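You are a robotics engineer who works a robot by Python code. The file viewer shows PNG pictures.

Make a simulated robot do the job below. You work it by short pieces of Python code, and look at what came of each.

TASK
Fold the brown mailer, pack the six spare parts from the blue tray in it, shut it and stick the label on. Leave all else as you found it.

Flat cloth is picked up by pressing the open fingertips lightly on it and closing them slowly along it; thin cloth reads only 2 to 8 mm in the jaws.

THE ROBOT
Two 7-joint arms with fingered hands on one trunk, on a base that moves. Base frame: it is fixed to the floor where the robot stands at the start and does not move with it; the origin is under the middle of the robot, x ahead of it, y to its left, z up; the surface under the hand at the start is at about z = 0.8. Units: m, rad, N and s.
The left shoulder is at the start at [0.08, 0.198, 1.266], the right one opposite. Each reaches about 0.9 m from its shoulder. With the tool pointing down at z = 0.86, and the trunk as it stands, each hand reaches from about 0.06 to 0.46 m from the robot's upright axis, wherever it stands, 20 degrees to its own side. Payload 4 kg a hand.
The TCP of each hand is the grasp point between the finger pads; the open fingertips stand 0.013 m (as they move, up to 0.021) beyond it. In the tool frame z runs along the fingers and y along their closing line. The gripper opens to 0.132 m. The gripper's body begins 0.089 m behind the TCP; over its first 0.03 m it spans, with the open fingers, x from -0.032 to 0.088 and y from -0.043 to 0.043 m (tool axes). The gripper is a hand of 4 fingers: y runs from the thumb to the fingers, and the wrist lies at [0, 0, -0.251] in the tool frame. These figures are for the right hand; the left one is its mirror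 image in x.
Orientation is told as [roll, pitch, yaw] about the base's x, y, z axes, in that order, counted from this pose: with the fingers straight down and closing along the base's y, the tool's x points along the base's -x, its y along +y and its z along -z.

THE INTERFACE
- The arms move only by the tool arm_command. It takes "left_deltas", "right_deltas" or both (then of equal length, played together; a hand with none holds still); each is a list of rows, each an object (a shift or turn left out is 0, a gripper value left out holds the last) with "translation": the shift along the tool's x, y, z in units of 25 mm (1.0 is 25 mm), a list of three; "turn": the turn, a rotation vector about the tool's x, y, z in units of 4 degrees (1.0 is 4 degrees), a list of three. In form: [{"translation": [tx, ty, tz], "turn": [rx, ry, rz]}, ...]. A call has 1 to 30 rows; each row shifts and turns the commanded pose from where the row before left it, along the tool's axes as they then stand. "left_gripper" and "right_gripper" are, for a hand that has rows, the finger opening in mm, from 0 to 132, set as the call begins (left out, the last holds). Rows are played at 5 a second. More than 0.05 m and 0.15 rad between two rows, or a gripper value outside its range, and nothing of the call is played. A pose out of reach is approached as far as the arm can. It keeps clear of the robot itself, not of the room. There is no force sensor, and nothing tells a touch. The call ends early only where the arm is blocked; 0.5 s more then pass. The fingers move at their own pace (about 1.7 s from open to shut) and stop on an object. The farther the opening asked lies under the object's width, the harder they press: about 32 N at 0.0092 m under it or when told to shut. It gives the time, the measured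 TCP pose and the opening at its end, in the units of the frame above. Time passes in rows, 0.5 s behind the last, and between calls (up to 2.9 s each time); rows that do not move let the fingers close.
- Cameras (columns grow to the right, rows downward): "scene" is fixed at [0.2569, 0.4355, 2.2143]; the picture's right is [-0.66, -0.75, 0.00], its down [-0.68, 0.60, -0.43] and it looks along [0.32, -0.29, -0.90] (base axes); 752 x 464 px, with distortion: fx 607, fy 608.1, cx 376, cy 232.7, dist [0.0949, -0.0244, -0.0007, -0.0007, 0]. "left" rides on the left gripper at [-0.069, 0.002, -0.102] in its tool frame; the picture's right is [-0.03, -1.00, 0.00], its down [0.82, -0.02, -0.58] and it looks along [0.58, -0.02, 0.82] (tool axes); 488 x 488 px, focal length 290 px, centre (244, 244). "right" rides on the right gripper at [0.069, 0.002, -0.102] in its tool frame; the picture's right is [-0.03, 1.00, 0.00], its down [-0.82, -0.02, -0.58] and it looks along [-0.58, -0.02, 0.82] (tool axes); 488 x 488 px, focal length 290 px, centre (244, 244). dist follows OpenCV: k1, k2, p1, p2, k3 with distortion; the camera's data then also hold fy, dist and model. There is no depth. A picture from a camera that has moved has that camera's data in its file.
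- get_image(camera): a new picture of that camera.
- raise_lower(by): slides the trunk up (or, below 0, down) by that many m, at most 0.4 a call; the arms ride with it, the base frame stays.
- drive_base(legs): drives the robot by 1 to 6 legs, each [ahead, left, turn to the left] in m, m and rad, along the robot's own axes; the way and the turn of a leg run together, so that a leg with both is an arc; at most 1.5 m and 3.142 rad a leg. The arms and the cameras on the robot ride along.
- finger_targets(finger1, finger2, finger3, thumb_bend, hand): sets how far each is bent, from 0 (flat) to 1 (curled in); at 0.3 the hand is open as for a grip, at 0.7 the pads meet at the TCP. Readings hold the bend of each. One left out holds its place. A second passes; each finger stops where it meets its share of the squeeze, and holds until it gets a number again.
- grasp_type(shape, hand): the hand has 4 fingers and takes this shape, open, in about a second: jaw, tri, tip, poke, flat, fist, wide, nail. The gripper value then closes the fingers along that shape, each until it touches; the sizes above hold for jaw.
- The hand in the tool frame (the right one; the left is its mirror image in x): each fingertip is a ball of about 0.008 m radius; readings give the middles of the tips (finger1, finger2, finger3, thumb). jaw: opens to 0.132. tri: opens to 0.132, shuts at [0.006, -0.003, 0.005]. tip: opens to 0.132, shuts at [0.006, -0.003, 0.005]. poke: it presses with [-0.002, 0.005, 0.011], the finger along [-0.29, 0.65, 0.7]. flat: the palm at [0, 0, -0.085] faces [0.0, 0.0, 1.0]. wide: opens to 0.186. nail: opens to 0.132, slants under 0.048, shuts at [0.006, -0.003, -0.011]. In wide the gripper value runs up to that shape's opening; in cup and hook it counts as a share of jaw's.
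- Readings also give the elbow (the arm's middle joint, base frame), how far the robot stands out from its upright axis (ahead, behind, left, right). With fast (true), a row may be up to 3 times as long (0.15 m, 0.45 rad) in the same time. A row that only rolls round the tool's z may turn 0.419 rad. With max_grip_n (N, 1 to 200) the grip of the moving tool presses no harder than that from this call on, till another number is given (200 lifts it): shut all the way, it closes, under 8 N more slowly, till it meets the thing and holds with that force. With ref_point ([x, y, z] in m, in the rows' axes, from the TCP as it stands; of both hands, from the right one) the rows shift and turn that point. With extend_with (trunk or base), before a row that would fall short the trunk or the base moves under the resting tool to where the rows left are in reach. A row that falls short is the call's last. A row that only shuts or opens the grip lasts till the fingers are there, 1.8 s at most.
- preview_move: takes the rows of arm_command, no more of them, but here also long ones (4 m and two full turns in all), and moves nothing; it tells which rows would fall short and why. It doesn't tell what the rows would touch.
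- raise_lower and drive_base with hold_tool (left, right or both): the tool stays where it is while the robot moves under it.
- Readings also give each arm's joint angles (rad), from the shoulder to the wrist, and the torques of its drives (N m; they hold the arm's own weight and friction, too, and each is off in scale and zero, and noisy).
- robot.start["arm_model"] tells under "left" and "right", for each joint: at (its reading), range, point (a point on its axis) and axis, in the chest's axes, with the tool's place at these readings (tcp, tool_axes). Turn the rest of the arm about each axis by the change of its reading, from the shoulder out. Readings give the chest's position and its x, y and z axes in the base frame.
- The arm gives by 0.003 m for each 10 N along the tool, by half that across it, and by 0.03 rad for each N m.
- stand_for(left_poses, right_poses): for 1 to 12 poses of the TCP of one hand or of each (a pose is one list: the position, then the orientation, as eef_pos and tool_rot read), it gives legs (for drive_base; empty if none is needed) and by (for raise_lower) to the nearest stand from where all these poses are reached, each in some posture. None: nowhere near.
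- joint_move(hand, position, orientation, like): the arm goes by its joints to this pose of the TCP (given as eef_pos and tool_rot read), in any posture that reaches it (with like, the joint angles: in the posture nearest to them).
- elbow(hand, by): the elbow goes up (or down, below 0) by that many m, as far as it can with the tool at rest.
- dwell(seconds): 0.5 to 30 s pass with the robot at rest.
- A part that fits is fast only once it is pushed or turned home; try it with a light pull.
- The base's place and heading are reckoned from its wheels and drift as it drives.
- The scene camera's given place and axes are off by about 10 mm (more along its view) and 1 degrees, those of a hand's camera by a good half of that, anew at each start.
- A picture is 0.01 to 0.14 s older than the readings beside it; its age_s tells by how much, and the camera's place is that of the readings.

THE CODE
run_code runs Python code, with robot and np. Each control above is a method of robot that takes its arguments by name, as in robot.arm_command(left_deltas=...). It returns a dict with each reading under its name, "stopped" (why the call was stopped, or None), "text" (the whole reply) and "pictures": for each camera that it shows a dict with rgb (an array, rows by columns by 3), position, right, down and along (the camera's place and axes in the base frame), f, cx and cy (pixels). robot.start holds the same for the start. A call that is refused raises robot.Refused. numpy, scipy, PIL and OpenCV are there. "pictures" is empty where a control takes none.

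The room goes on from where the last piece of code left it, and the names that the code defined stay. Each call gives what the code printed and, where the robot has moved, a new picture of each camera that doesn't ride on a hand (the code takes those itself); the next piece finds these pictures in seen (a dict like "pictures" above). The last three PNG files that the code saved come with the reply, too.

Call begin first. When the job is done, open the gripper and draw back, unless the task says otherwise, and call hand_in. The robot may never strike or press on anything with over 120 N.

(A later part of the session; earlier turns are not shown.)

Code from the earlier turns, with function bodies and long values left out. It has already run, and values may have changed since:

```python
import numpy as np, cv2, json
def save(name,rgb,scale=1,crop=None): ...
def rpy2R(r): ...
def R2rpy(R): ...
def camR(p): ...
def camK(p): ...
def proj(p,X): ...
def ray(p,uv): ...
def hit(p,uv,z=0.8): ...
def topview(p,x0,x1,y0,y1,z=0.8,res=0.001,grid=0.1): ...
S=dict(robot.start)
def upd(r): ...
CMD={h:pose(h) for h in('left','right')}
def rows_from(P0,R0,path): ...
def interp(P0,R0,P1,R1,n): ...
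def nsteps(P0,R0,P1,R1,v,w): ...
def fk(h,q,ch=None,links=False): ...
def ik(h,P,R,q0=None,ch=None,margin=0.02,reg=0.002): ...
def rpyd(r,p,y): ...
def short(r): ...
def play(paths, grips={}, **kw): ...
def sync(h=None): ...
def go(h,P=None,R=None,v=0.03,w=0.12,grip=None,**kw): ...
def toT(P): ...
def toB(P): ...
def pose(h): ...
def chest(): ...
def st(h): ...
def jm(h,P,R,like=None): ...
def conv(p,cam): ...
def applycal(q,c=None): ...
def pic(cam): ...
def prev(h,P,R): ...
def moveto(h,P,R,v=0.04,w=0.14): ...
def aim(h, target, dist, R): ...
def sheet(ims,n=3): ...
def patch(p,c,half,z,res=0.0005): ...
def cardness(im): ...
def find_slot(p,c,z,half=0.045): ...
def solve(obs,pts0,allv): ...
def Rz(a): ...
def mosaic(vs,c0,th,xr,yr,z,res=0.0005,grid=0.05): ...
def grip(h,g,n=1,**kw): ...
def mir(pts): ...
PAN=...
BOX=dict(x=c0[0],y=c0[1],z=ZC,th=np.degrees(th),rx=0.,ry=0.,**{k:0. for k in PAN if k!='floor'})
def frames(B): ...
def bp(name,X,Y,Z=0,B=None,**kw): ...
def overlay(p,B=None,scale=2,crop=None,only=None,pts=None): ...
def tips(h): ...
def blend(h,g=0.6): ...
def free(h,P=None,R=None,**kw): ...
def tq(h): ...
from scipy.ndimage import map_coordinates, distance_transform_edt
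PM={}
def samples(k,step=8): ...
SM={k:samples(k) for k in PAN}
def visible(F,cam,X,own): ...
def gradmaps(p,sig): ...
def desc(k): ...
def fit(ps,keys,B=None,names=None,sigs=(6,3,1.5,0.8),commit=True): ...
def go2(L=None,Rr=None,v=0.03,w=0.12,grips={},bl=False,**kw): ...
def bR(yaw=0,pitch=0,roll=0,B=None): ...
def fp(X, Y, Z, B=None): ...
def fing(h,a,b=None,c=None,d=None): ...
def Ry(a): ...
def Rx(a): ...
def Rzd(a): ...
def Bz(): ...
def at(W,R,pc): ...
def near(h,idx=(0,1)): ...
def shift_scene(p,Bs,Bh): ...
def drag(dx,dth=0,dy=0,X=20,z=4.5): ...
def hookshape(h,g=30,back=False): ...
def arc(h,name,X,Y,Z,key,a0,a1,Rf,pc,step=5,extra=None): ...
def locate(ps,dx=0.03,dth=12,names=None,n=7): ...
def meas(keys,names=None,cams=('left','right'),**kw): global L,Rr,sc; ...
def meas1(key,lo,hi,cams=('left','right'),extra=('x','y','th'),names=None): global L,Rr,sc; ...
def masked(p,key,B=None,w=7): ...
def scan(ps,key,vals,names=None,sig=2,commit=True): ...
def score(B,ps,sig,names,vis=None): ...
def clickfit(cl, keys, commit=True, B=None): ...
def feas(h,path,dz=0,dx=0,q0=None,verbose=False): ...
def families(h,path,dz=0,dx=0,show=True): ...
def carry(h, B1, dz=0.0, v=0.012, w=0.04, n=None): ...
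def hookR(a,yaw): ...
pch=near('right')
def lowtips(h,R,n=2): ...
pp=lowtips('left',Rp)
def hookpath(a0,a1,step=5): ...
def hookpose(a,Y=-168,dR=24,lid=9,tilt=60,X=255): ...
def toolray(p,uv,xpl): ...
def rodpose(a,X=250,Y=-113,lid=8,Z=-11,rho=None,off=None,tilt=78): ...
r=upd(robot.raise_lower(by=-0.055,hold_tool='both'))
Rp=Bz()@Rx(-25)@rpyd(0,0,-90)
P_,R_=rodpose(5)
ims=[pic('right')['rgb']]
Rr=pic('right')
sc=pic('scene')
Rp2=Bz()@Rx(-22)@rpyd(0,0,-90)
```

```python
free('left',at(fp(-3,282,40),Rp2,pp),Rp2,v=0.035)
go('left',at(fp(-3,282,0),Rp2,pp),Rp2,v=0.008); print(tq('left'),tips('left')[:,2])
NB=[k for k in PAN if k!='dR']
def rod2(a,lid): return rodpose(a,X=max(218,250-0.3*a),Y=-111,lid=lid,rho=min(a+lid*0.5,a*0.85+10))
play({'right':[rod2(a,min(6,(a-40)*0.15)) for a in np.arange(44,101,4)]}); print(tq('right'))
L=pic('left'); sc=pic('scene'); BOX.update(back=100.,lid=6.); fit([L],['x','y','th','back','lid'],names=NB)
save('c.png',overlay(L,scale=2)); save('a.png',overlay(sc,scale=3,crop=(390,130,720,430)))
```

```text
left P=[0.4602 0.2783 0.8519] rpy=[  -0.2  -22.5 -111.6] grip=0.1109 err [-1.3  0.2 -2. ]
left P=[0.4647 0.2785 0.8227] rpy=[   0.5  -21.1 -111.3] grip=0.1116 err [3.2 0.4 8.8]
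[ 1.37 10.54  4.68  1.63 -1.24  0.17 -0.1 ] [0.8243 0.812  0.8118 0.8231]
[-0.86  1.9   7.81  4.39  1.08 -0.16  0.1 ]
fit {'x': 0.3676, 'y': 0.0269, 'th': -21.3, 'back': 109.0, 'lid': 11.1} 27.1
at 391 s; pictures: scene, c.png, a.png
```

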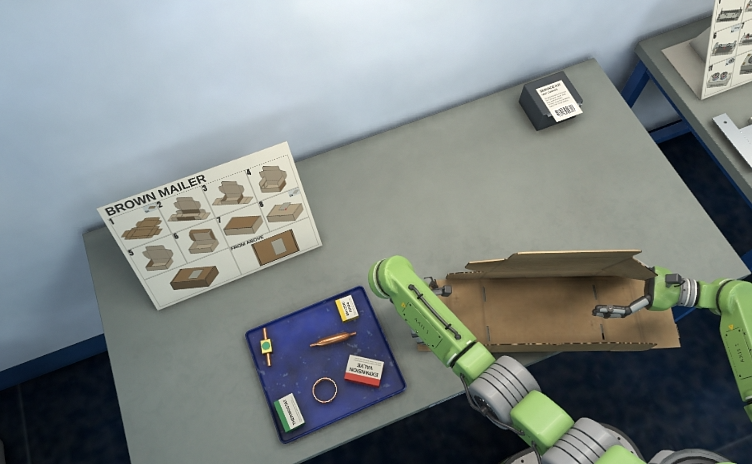

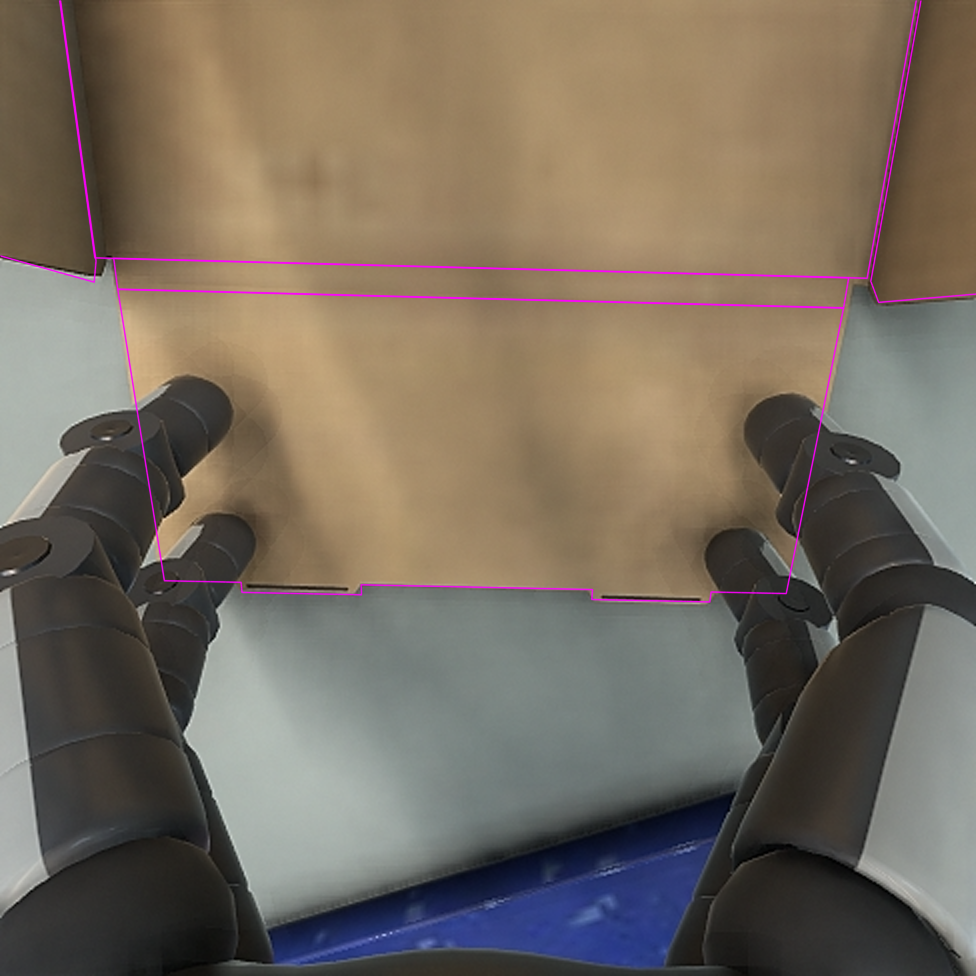

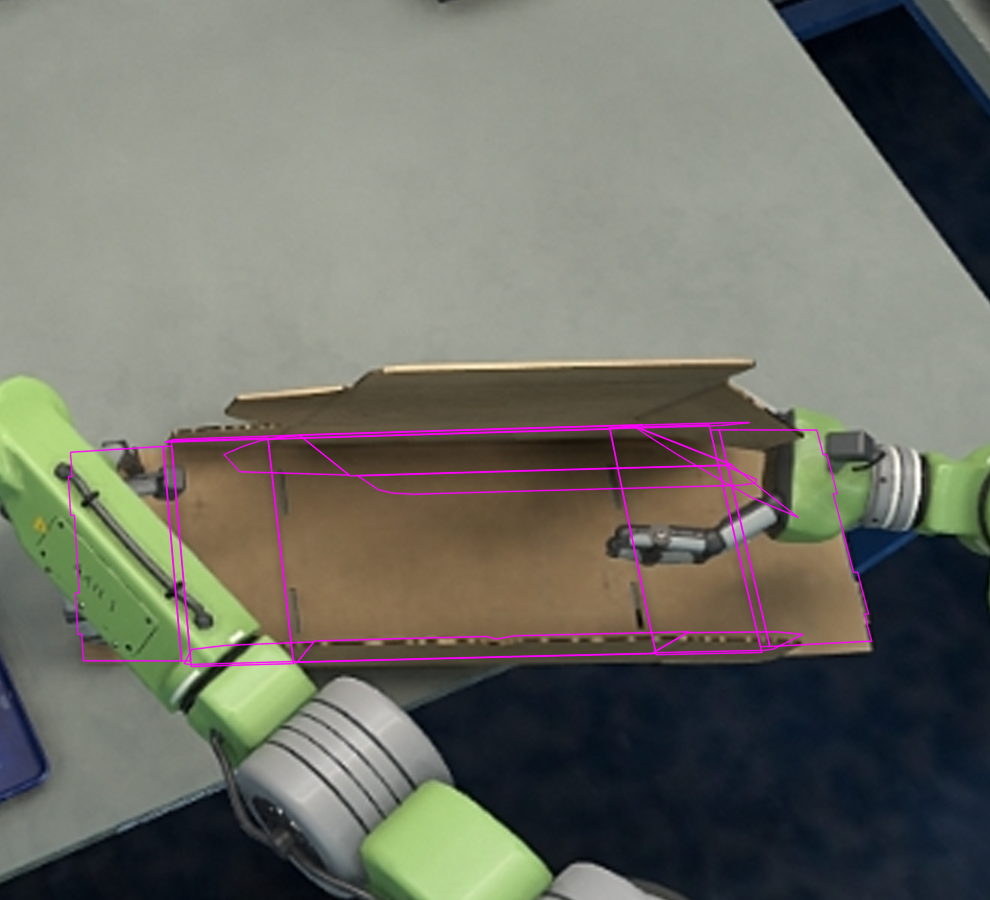

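```python
def tofl(W): return (np.atleast_2d(W)-fp(0,0,0))@Bz()*1000
BOX.update(back=100.,lid=5.); fit([sc],['x','y','th','back','lid'],names=NB,sigs=(2,1))
def armpts(h,q=None,ch=None):
    P,R,pts,ax=fk(h,S[h+'_joint angles'] if q is None else q,ch,True)
    return [(pts[2],pts[3],0.06),(pts[3],pts[3],0.065),(pts[3],pts[5],0.045),(pts[5],pts[5],0.06),(pts[5],P-0.12*R[:,2],0.047)]
def panelpts(B,names=None,step=10):
    F=frames(B); out=[]
    for k in names or PAN:
        ii,jj=np.nonzero(PM[k][::step,::step]); g=np.c_[ii*step-180,jj*step-320,0*ii]/1000
        out.append(np.r_[g,SM[k][0]]@F[k][0].T+F[k][1])
    return np.vstack(out)
def segd(X,a,b):
    d=b-a; t=np.clip((X-a)@d/(d@d+1e-12),0,1); return np.linalg.norm(X-a-t[:,None]*d,axis=1)
print(tofl(fk('left',S['left_joint angles'],None,True)[2]).round())
for a in(115,122,128):
    X=panelpts({**BOX,'back':a,'lid':6},['lid','tuck','dL']); print(a,[round(segd(X,a_,b_).min()-r_,3) for a_,b_,r_ in armpts('left')])
```

```text
fit {'x': 0.3659, 'y': 0.0285, 'th': -21.9, 'back': 108.9, 'lid': -8.6} 44.5
[[-430.    7.  606.]
 [-430.    7.  506.]
 [-361.   64.  365.]
 [-239.  165.  297.]
 [-164.  227.  260.]
 [  -5.  360.  257.]
 [  -5.  335.  191.]]
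115 [np.float64(0.122), np.float64(0.117), np.float64(0.094), np.float64(0.114), np.float64(0.071)]
122 [np.float64(0.095), np.float64(0.09), np.float64(0.089), np.float64(0.123), np.float64(0.069)]
128 [np.float64(0.08), np.float64(0.075), np.float64(0.082), np.float64(0.133), np.float64(0.07)]
at 391 s; pictures: none, as the robot has not moved
```

```python
BOX.update(x=0.3668,y=0.0275,th=-21.7)
play({'right':[rod2(a,6) for a in np.arange(103,125,3)]}); print(tq('right'))
sc1=pic('scene'); L1=pic('left')
play({'right':[rod2(a,2) for a in np.arange(120,66,-6)]})
sc=pic('scene'); L=pic('left'); Rr=pic('right')
BOX.update(back=85.,lid=0.)
scan([sc,L],'back',np.arange(65,105,1.),names=['back','lid','tuck','dL','eBL','eBR'])
fit([sc,L],['x','y','th','back','lid'],names=NB,sigs=(2,1))
save('c.png',overlay(sc1,{**BOX,'back':122,'lid':5},scale=3,crop=(390,130,720,430))); save('a.png',overlay(sc,scale=3,crop=(390,130,720,430))); save('b.png',np.hstack([overlay(L,scale=1.5),overlay(Rr,scale=1.5)]))
```

```text
[-0.74 -0.66  5.96  4.43  0.78 -0.21  0.14]
back peaks [(83.0, np.float64(33.8)), (104.0, np.float64(14.5)), (71.0, np.float64(13.6))]
fit {'x': 0.3628, 'y': 0.0288, 'th': -22.2, 'back': 83.5, 'lid': -1.9} 107.7
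at 396 s; pictures: scene, c.png, a.png, b.png
```

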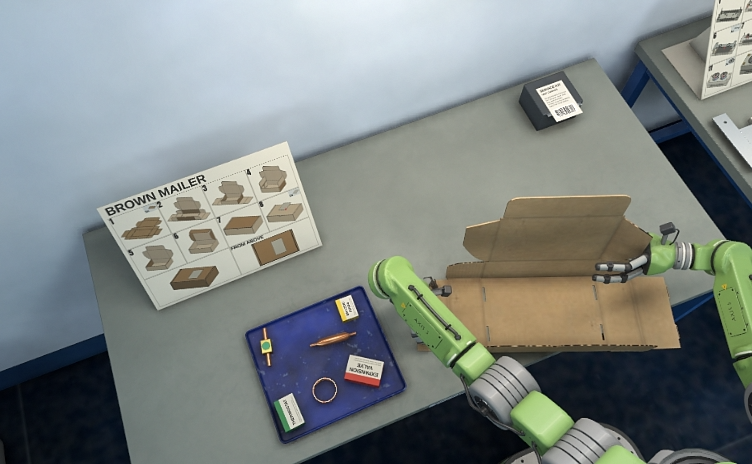

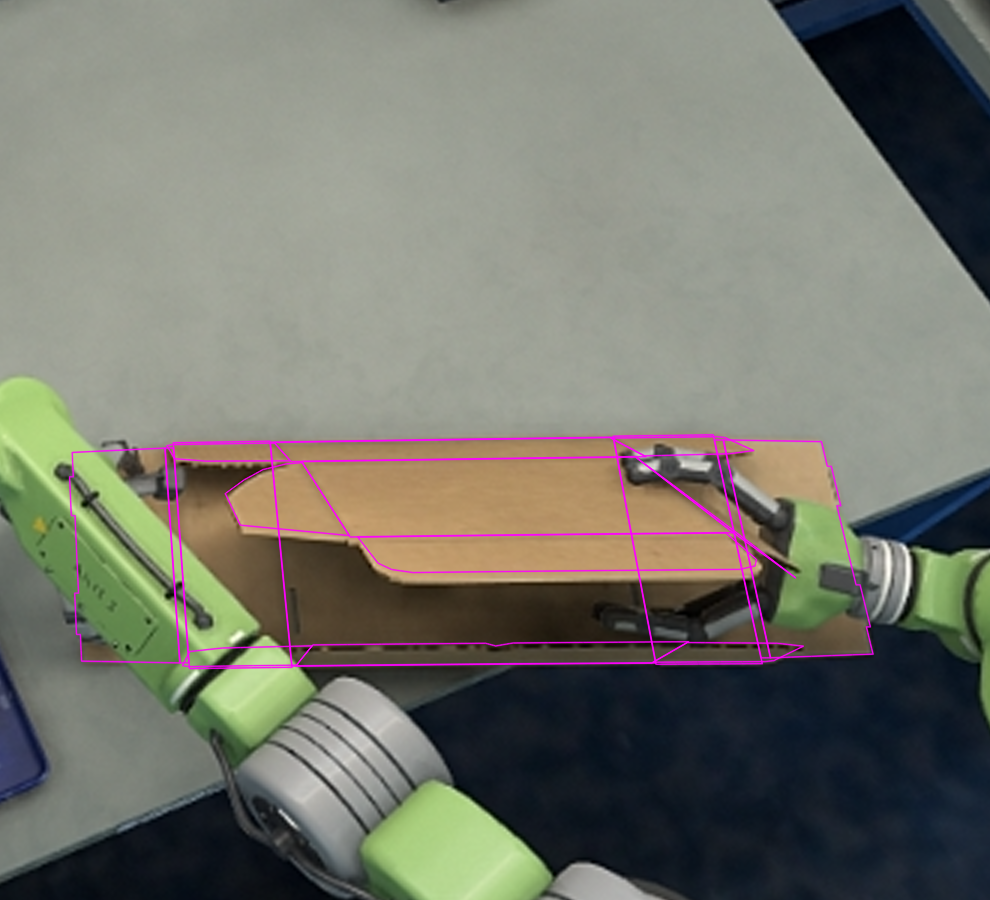

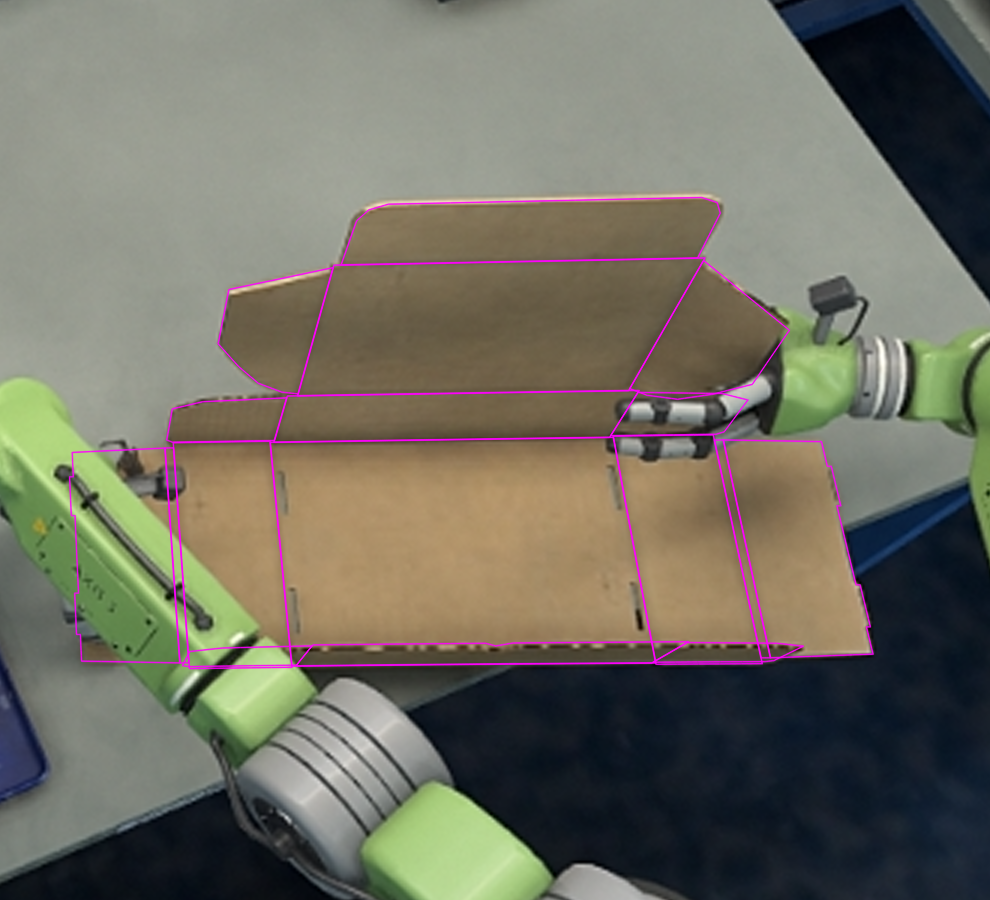

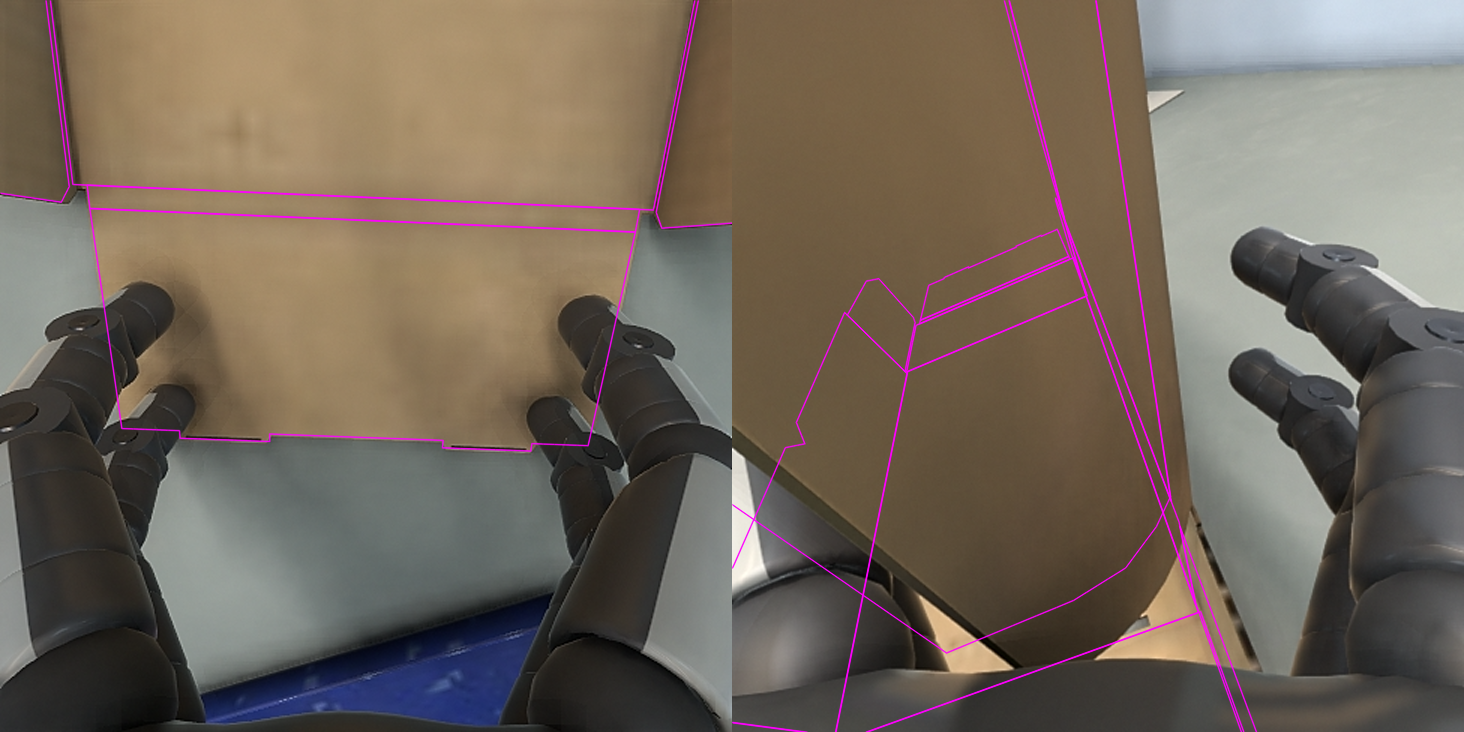

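```python
play({'right':[rod2(a,6) for a in list(np.arange(78,124,5))+[125.5,127]]}); print(tq('right'))
play({'right':[rod2(a,2) for a in np.arange(120,78,-5)]})
P_,R_=CMD['right']
free('right',P_+Bz()@np.array([0.005,-0.11,0.01]),R_,v=0.015)
sc=pic('scene'); L=pic('left'); Rr=pic('right')
scan([sc,L,Rr],'back',np.arange(75,100,1.),names=['back','lid','tuck','dL','eBL','eBR'])
fit([sc,L,Rr],['x','y','th','back','lid'],names=NB,sigs=(2,1)); scan([sc,Rr],'dR',np.arange(0,70,1.5))
save('a.png',overlay(sc,scale=3,crop=(390,130,720,430))); save('b.png',np.hstack([overlay(L,scale=1.5),overlay(Rr,scale=1.5)]))
```

```text
[-0.97 -1.1   5.18  4.71  0.97 -0.34  0.08]
right P=[ 0.36   -0.2025  0.9511] rpy=[ -48.5   76.4 -171.9] grip=0.0911 err [-0.5  2.1 -0.1]
back peaks [(95.0, np.float64(28.6)), (89.0, np.float64(21.7)), (99.0, np.float64(18.2))]
fit {'x': 0.3617, 'y': 0.0276, 'th': -22.0, 'back': 89.8, 'lid': 4.1} 137.2
dR peaks [(31.5, np.float64(12.2)), (54.0, np.float64(5.7)), (69.0, np.float64(4.8))]
at 405 s; pictures: scene, a.png, b.png
```

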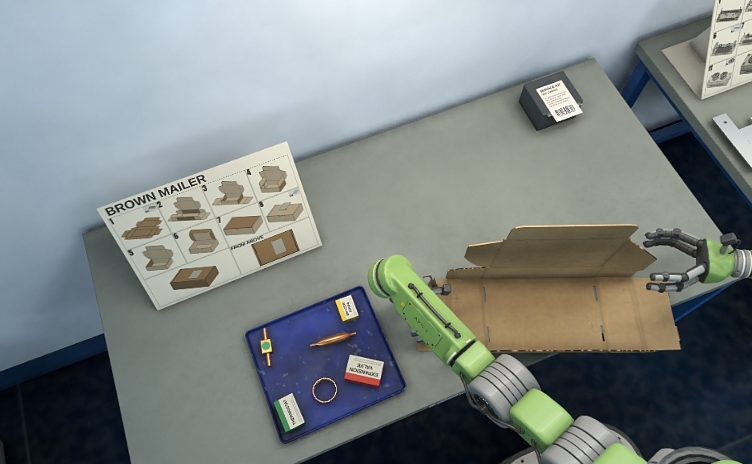

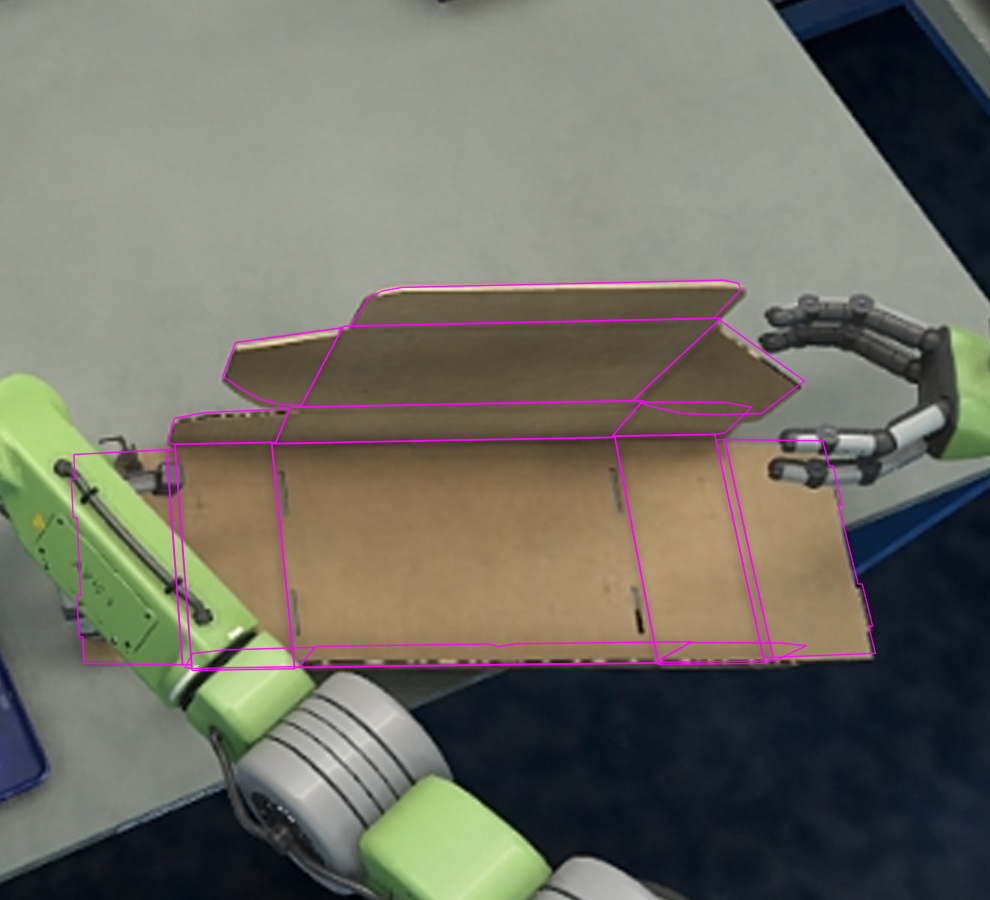

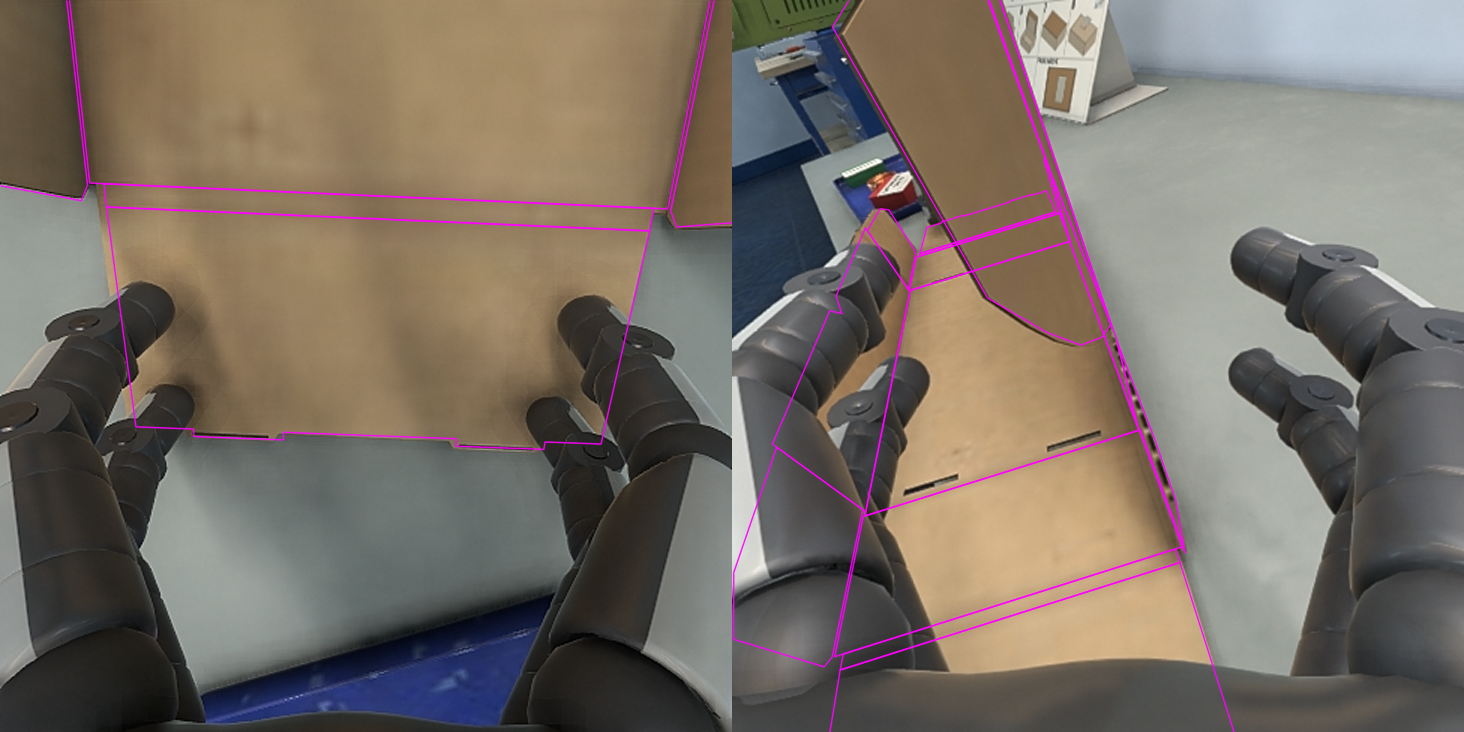

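```python
scan([sc,L,Rr],'front',np.arange(60,100,1.))
FT=np.array([[0.103,0.066,-0.052,0.087,-0.030],[0.074,0.058,-0.046,0.069,-0.016],[0.038,0.052,-0.044,0.047,-0.014],[0.008,0.034,-0.040,0.021,-0.011],[-0.014,0.030,-0.038,0.006,-0.018],[-0.022,0.028,-0.038,-0.003,-0.035]])[::-1]
def handsph(h,ft=None):
    ft=np.array(S[h+'_fingertips'] if ft is None else ft); s_=1 if h=='right' else -1; out=[]; lab=[]
    for i,t in enumerate(ft):
        sg=1 if i<2 else -1; y=t[1]*sg; j=[np.interp(y,FT[:,0],FT[:,c]) for c in(1,2,3,4)]
        if t[2]<-0.007 and -0.005<y<0.06: j=[0.045+0.45*y,-0.045,y+0.02,t[2]-0.008]
        x=t[0]; pts=[np.array([np.sign(x)*0.018 if abs(x)>0.008 else 0.018*s_,sg*0.03,-0.088]),np.array([x,sg*j[0],j[1]]),np.array([x,sg*j[2],j[3]]),t]
        for a,b,n,r0,r1,nm in((pts[0],pts[1],5,0.011,0.0105,'prox'),(pts[1],pts[2],4,0.0105,0.0095,'mid'),(pts[2],pts[3],3,0.0095,0.008,'dist')):
            for u in np.arange(n)/n: out.append(np.r_[a+(b-a)*u,r0+(r1-r0)*u]); lab.append('%s%d'%(nm,i))
        out.append(np.r_[t,0.008]); lab.append('tip%d'%i)
    for x in(-0.018,0,0.018):
        for y in(-0.028,-0.009,0.009,0.028):
            for z in(-0.103,-0.125): out.append([x,y,z,0.017]); lab.append('body')
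    for z in(-0.108,-0.126): out.append([-0.04*s_,0,z,0.013]); lab.append('block')
    out.append([0.073*s_,0,-0.112,0.018]); lab.append('cam'); out.append([0.05*s_,0,-0.115,0.012]); lab.append('cam'); out.append([0.06*s_,0,-0.135,0.012]); lab.append('cam')
    for z,r_ in((-0.15,0.036),(-0.175,0.036),(-0.21,0.042),(-0.25,0.055)): out.append([0,0,z,r_]); lab.append('wrist')
    return np.array(out),lab
def jawtips(h,g):
    s_=1 if h=='right' else -1; y=g/2000+0.008
    return np.array([[0.018*s_,y,0.005],[-0.018*s_,y,0.005],[-0.018*s_,-y,0.005],[0.018*s_,-y,0.005]])
PD={k:(distance_transform_edt(1-cv2.dilate(m,np.ones((3,3))))/1000).astype(np.float32) for k,m in PM.items()}
def clear(h,P,R,B=None,ft=None,sph=None):
    sp,lab=sph or handsph(h,ft); C=sp[:,:3]@R.T+P; out={}
    for k,(Rk,t) in frames(B or BOX).items():
        c=(C-t)@Rk; ij=np.c_[c[:,0]*1000+180,c[:,1]*1000+320]; cl=np.clip(ij,0,[619,639])
        dp=PD[k][cl[:,0].round().astype(int),cl[:,1].round().astype(int)]+np.linalg.norm(ij-cl,axis=1)/1000
        d=np.hypot(dp,np.maximum(0,np.abs(c[:,2]+0.0015)-0.0015))-sp[:,3]; i=d.argmin(); out[k]=(round(float(d[i])*1000),lab[i])
    d=np.where(C[:,0]+sp[:,3]>0.264,C[:,2]-0.799-sp[:,3],1); i=d.argmin(); out['table']=(round(float(d[i])*1000),lab[i])
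    return out
def check(h,path,Bs=None,ft=None,lim=8):
    sph=handsph(h,ft); worst={}
    for i,(P,R) in enumerate(path):
        for k,v in clear(h,P,R,Bs[i] if isinstance(Bs,list) else Bs,sph=sph).items():
            if k not in worst or v[0]<worst[k][0]: worst[k]=v+(i,)
    w={k:v for k,v in worst.items() if v[0]<lim}; print('  clearance',h,len(path),w); return w
def hh(pl,pr,fl=None,fr=None):
    a,la=handsph('left',fl); b,lb=handsph('right',fr); A=a[:,:3]@pl[1].T+pl[0]; B=b[:,:3]@pr[1].T+pr[0]
    d=np.linalg.norm(A[:,None]-B[None],axis=2)-a[:,3:]-b[:,3]; i,j=np.unravel_index(d.argmin(),d.shape); return round(d[i,j]*1000),la[i],lb[j]
check('right',[rod2(127,6)],{**BOX,'front':87,'back':127,'lid':6})
save('a.png',overlay(sc,scale=3,crop=(390,130,720,430)))
```

```text
front peaks [(82.0, np.float64(14.7)), (71.0, np.float64(10.2))]
  clearance right 1 {'front': (0, 'mid3', 0), 'eFR': (0, 'mid3', 0), 'lid': (-3, 'tip1', 0), 'dR': (-4, 'cam', 0)}
at 405 s; pictures: a.png
```

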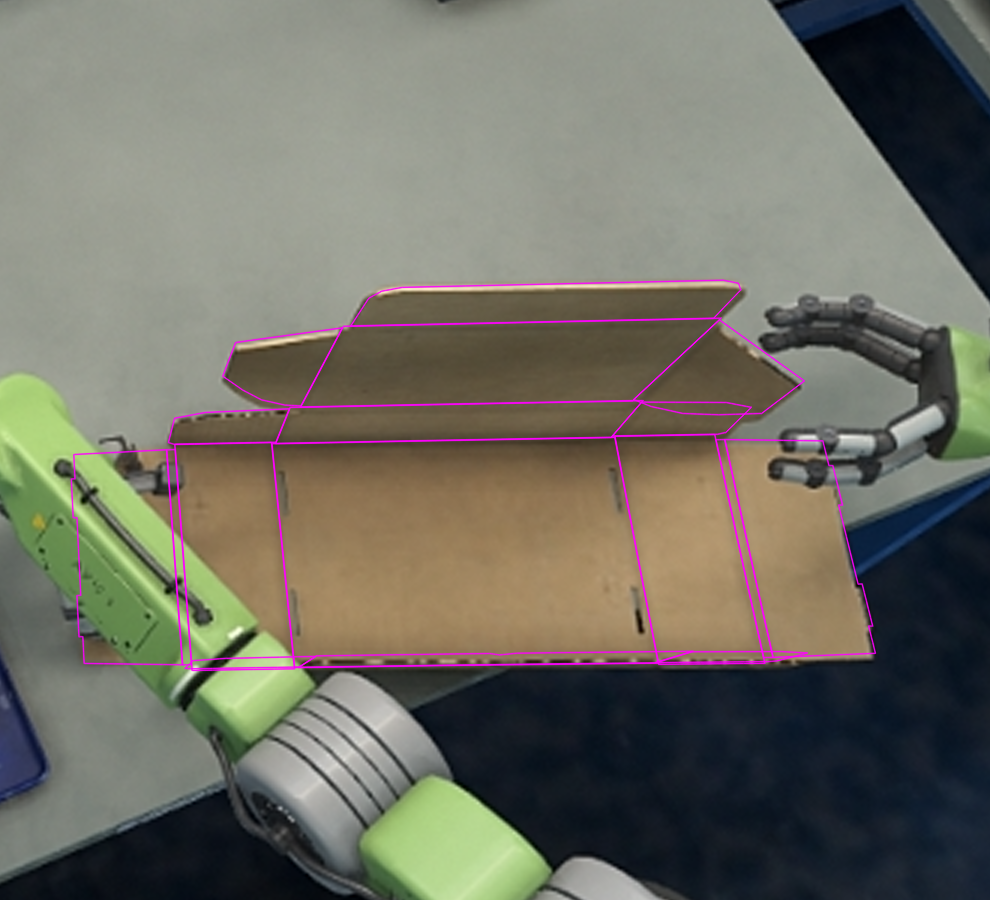

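```python
BOX['front']=75.
go('left',at(fp(-3,282,50),Rp2,pp),Rp2,v=0.01); blend('left')
r=upd(robot.raise_lower(by=0.06)); sync(); print(chest()[0])
path=interp(*CMD['left'],fp(-60,230,150),Bz()@Rx(-10)@rpyd(0,0,-90),6); path+=interp(*path[-1],fp(-105,0,125),bR(-90),8); check('left',path,ft=jawtips('left',60)); print(feas('left',path)[0])
play({'left':path},{'left':60}); blend('left')
free('right',fp(0,-330,170),Bz()@Ry(-10)@Rx(30)@rpyd(0,0,200))
L=pic('left'); Rr=pic('right'); sc=pic('scene')
scan([L,Rr],'front',np.arange(60,95,1.)); fit([L,Rr],['x','y','th','front','back','lid','dR'],sigs=(2,1))
save('b.png',np.hstack([overlay(L,scale=1.5),overlay(Rr,scale=1.5)]))
```

```text
left P=[0.4599 0.2777 0.8632] rpy=[   0.4  -21.9 -111.3] grip=0.1131 err [ 0.8  0.9 -0.7]
[-0.1055 -0.0022  1.369 ]
  clearance left 14 {}
8.217118908122451e-06
STOPPED: stopped in row 9 (right hand): the arm was blocked (arm near the robot's body); the commanded pose is now the measured one
  !! stopped in row 9 (right hand): the arm was blocked (arm near the robot's body); the commanded pose is now the measured one
right P=[ 0.2667 -0.2615  0.9819] rpy=[ -30.5   32.7 -179.2] grip=0.0911 err [28.7 16.9  9.9]
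front peaks [(81.0, np.float64(29.5)), (90.0, np.float64(14.5))]
fit {'x': 0.3627, 'y': 0.0264, 'th': -22.2, 'front': 80.1, 'back': 91.1, 'lid': 3.5, 'dR': 31.8} 140.5
at 414 s; pictures: scene, b.png
```

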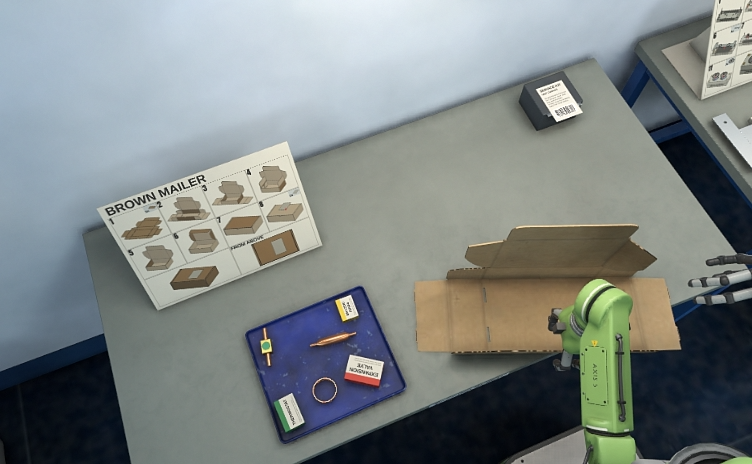

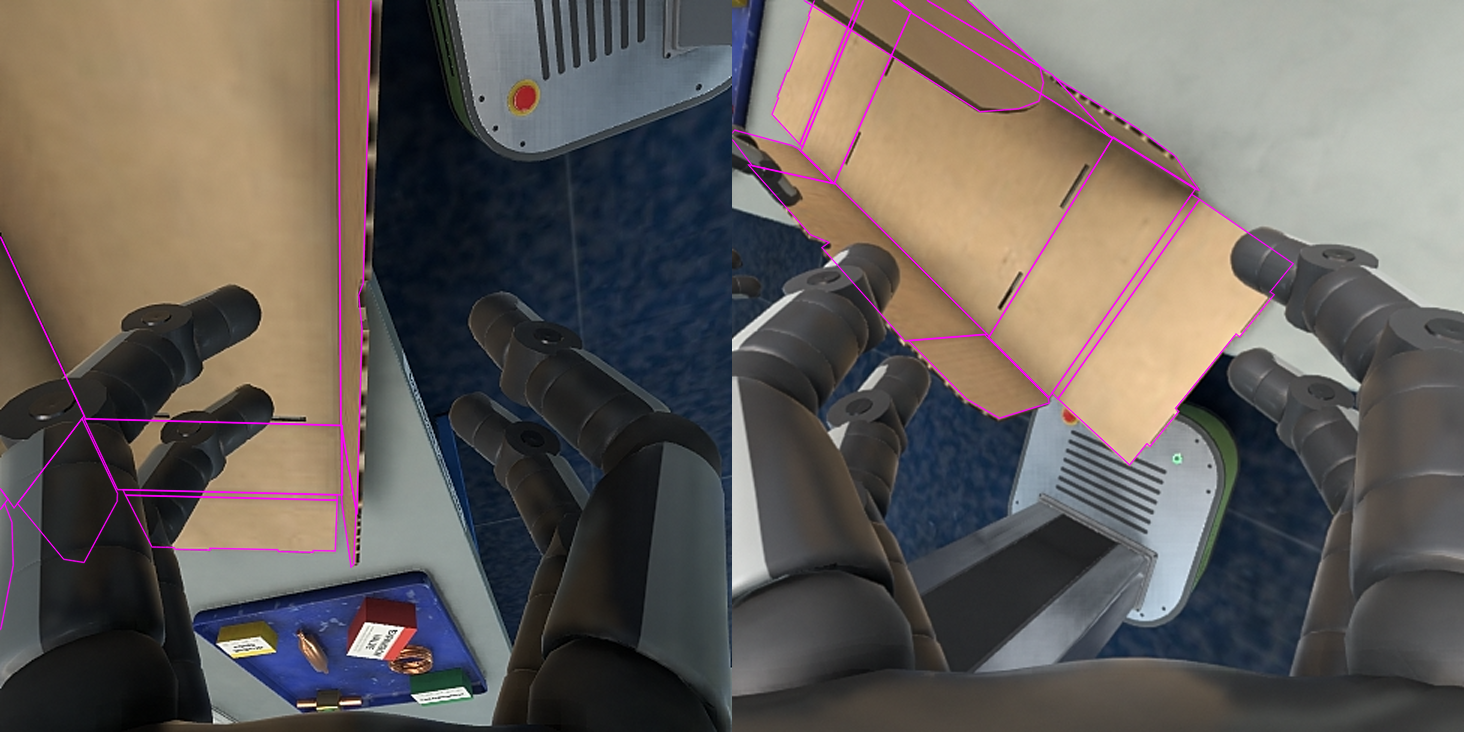

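```python
print(S['right_joint angles'])
free('right',[0.37,-0.36,0.98],Ry(-15)@Rx(20)@rpyd(0,0,200)); print(S['right_joint angles'])
Rg=Bz()@Ry(-5)@rpyd(0,0,-90)
free('left',bp('front',-152,0,-1.5),Rg,v=0.015)
grip('left',0,6,max_grip_n=25)
go('left',CMD['left'][0]+[0,0,0.006],v=0.003)
carry('left',{**BOX,'x':0.325,'y':0.0,'th':0.5})
go('left',CMD['left'][0]-[0,0,0.006],v=0.003)
grip('left',70,4,max_grip_n=200)
free('left',CMD['left'][0]+[0,0,0.07],v=0.015)
L=pic('left'); Rr=pic('right'); sc=pic('scene')
fit([L,Rr],['x','y','th','front','back','lid'],sigs=(4,2,1)); fit([sc],['x','y','th'],commit=False)
save('b.png',np.hstack([overlay(L,scale=1.5),overlay(Rr,scale=1.5)]))
```

```text
[0.808, -0.688, 0.941, 1.759, 1.833, -2.525, 1.932]
right P=[ 0.3695 -0.3601  0.9812] rpy=[ -13.8   20.9 -159.9] grip=0.0911 err [-0.5 -0.1  1.2]
[0.627, -0.12, 0.955, 1.21, 1.607, -2.672, 1.883]
left P=[0.2692 0.0663 0.86  ] rpy=[   5.     0.2 -112.4] grip=0.0599 err [ 2.5  0.6 -0.9]
left P=[0.2693 0.066  0.8665] rpy=[   5.     0.2 -112.5] grip=0.0000 err [ 1.1 -0.   0.2]
left P=[ 0.221  -0.0004  0.8681] rpy=[  4.8  -0.1 -89.6] grip=0.0000
left P=[ 0.2225 -0.0009  0.8615] rpy=[  4.8  -0.1 -89.6] grip=0.0000 err [-0.  -0.9  1.2]
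left P=[0.2213 0.0003 0.9313] rpy=[  4.8  -0.2 -89.6] grip=0.0696 err [-1.2  0.3  1. ]
fit {'x': 0.3218, 'y': 0.0014, 'th': 1.7, 'front': 85.8, 'back': 88.6, 'lid': 4.1} 83.3
fit {'x': 0.3191, 'y': 0.0047, 'th': 1.7} 69.7
at 428 s; pictures: scene, b.png
```

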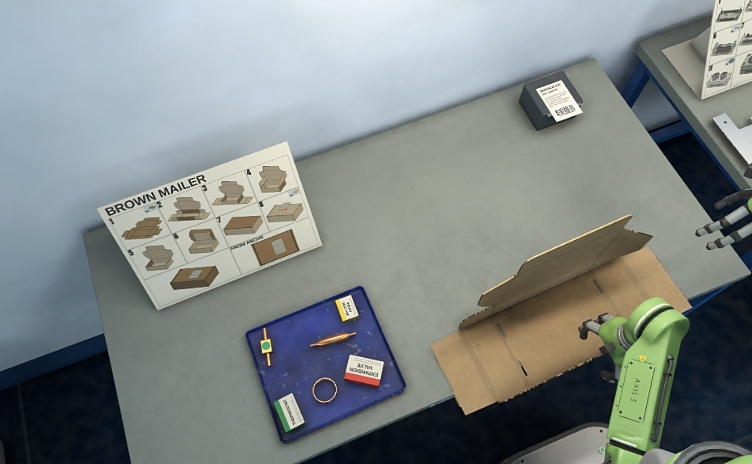

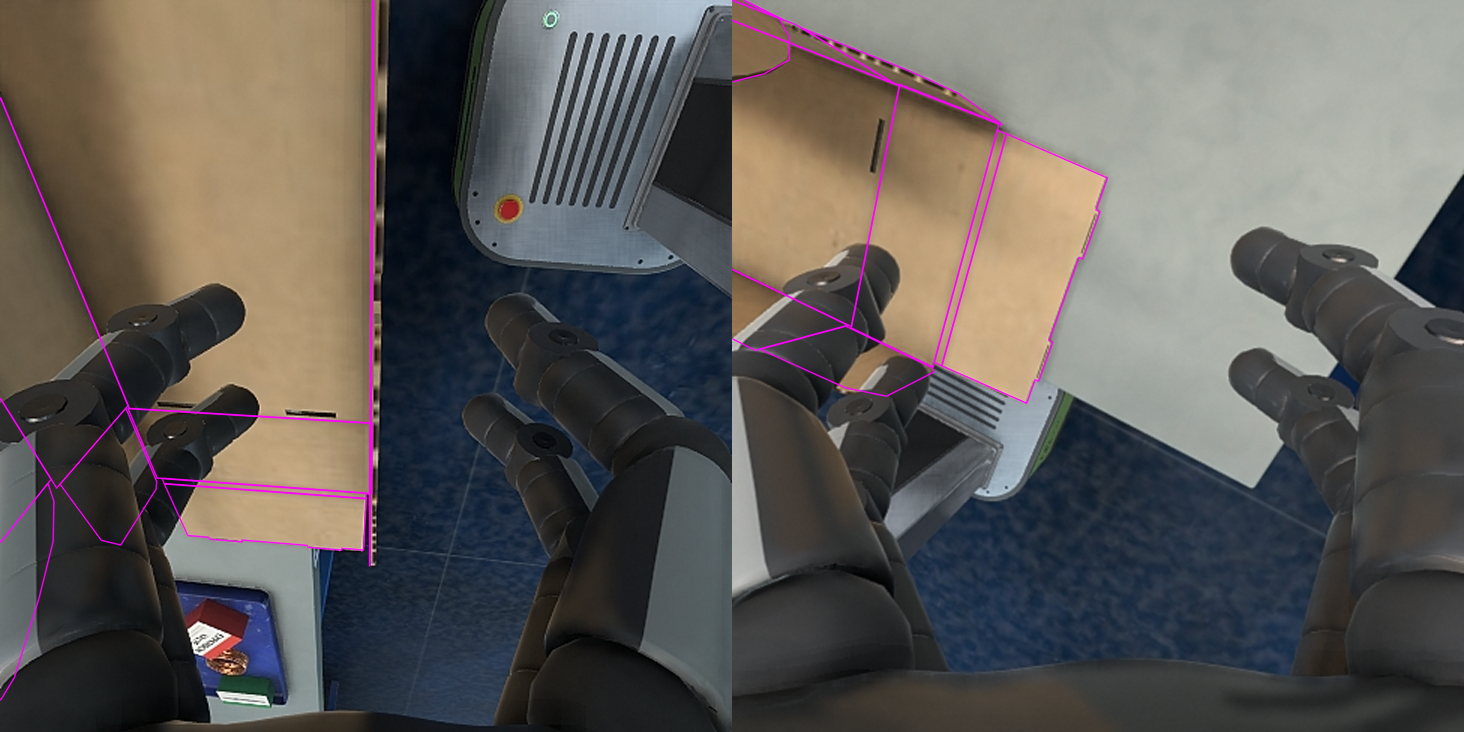

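```python
def touch(h,name,Xf,Yf,R,pc,B,ft=None,side=-1):
    Rk,t=frames(B)[name]; n=Rk[:,2]*side; sph=handsph(h,ft)
    P=at(Rk@np.array([Xf,Yf,(-11 if side<0 else 8)])/1000+t,R,pc)
    P=P+n*0.035
    for i in range(60):
        sp,lab=sph; c=(sp[:,:3]@R.T+P-t)@Rk; ij=np.clip(np.c_[c[:,0]*1000+180,c[:,1]*1000+320],0,[619,639])
        dp=PD[name][ij[:,0].round().astype(int),ij[:,1].round().astype(int)]
        d=(np.hypot(dp,np.maximum(0,np.abs(c[:,2]+0.0015)-0.0015))-sp[:,3]).min()
        if d<0.0002: break
        P=P-n*min(d,0.01)
    return P,R
def sideR(h,tilt,az,spin=0):
    # fingers point inward, camera on top; az>0 swings the wrist toward the lid
    s_=1 if h=='right' else -1
    return Bz()@Rzd(s_*az)@Rx(s_*tilt)@rpyd(0,0,-90+s_*spin)
def upper(h,ft): return ft[ft[:,0]*(1 if h=='right' else -1)>0].mean(0)
def earpose(h,ear,a,g=0):
    s_=-1 if h=='right' else 1; u=np.clip(a/128,0,1.1); ft=jawtips(h,g)
    if ear[1]=='B': R=sideR(h,45,8-33*u); X=142
    else: R=sideR(h,32,0+22*u); X=-142
    return touch(h,ear,X,s_*204,R,upper(h,ft),{**BOX,ear:a},ft)
def pinpose(h,X,Y,z,tilt=15,g=112):
    R=sideR(h,tilt,0); ft=jawtips(h,g); pp=ft[np.argsort((ft@R.T)[:,2])[:2]].mean(0); return at(fp(X,Y,z),R,pp),R
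BOX['front']=84.
for ear in('eBR','eFR'):
    A=np.arange(-12,133,6); path=[earpose('right',ear,a) for a in A]
    check('right',path,[{**BOX,ear:a} for a in A],jawtips('right',0))
    print(hh(pinpose('left',0,50,8),path[-1],jawtips('left',112),jawtips('right',0)))
    w,Q=feas('right',interp(*CMD['right'],*path[0],8)+path); print(round(w,4),Q[8].round(2),Q[-1].round(2),Q[:,1].min())
    print(tofl([p[0] for p in path[::3]]).round())
```

```text
clearance right 25 {'eBR': (0, 'mid3', 0)}
(93, 'cam', 'mid3')
0.0218 [ 0.32  1.23 -0.36  0.11  1.18 -1.74 -0.22] [ 0.23 -0.24  0.32  1.55  1.33 -1.79  0.74] -0.2400682736420788
[[ 147. -211.   40.]
 [ 119. -223.   40.]
 [  90. -225.   41.]
 [  62. -217.   42.]
 [  39. -200.   42.]
 [  25. -179.   42.]
 [  19. -156.   42.]
 [  20. -132.   42.]
 [  26. -113.   42.]]
  clearance right 25 {'eFR': (0, 'mid0', 0), 'dR': (7, 'wrist', 24)}
(81, 'cam', 'cam')
0.0002 [ 0.61 -0.47  0.41  1.77  1.66 -2.72  0.67] [ 0.09 -0.06  0.37  1.43  1.62 -2.63  0.73] -0.47099572476870344
[[-153. -212.   39.]
 [-126. -225.   41.]
 [ -96. -228.   44.]
 [ -68. -221.   47.]
 [ -44. -204.   50.]
 [ -29. -181.   51.]
 [ -23. -157.   52.]
 [ -24. -134.   52.]
 [ -30. -115.   51.]]
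at 428 s; pictures: none, as the robot has not moved
```

```python
upd(robot.grasp_type(shape='jaw',hand='right'))
def lift(p,dz): return (p[0]+[0,0,dz],p[1])
def route(h,wps,ft=None,v=0.03,w=0.12,run=True,grip=None,lim=6,B=None):
    path=[]; cur=CMD[h]
    for wp in wps: path+=interp(*cur,*wp,nsteps(*cur,*wp,v,w)); cur=wp
    c=check(h,path,B,ft,lim); f_=feas(h,path)[0]
    if f_>0.003: print('  IK short',round(f_,4))
    if run:
        if any(v_[0]<0 for v_ in c.values()) and run!='force': print('  NOT RUN'); return False
        r=play({h:path},{} if grip is None else {h:grip}); ok=not(r['stopped'] or 'out of reach' in r['text'])
        print(st(h),'err',((pose(h)[0]-cur[0])*1000).round(1),np.round(S[h+'_joint angles'],2))
        if ok: blend(h)
        return ok
    return path
def pin(h,X,Y,tilt=15,press=4,g=112,via=[]):
    assert route(h,via+[pinpose(h,X,Y,105,tilt,g),pinpose(h,X,Y,22,tilt,g)],jawtips(h,g),grip=g)
    go(h,*pinpose(h,X,Y,9-press,tilt,g),v=0.006); print(tq(h))
def unpin(h,dz=0.1):
    go(h,CMD[h][0]+[0,0,0.015],v=0.008); free(h,CMD[h][0]+[0,0,dz-0.015],v=0.025)
grip('left',112,3); pin('left',0,50)
p0=earpose('right','eFR',-14)
route('right',[lift(p0,0.09),p0],jawtips('right',0),grip=0)
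Rr=pic('right'); L=pic('left'); fit([Rr,L],['x','y','th','front','eFR'],sigs=(3,1.5,0.8))
save('b.png',np.hstack([overlay(L,scale=1.5),overlay(Rr,scale=1.5)]))
```

```text
clearance left 7 {}
left P=[0.3199 0.035  0.8338] rpy=[ -0.2 -14.7 -88.4] grip=0.1123 err [-0.9 -0.4  0.3] [-0.27 -0.49  1.14  0.94  0.83 -1.84  0.87]
left P=[0.3223 0.0348 0.8224] rpy=[  0.2 -14.7 -88.2] grip=0.1120 err [ 1.5 -0.6  5.9]
[-0.57  4.76  6.14  2.63  0.13 -0.02  0.05]
  clearance right 13 {}
  !! right hand out of reach, approached as far as the arm can: row 7 (row 7: the arm would meet the robot's body; short by 0.009 m and 0.035 rad)
right P=[ 0.2377 -0.2605  0.9447] rpy=[  -6.1   30.1 -113.2] grip=0.0913 err [ 65.5 -48.  104.4] [ 0.65 -0.68  1.14  1.39  1.78 -2.8   1.17]
fit {'x': 0.3214, 'y': 0.0014, 'th': 1.9, 'front': 82.0, 'eFR': -1.0} 77.3
at 437 s; pictures: scene, b.png
```

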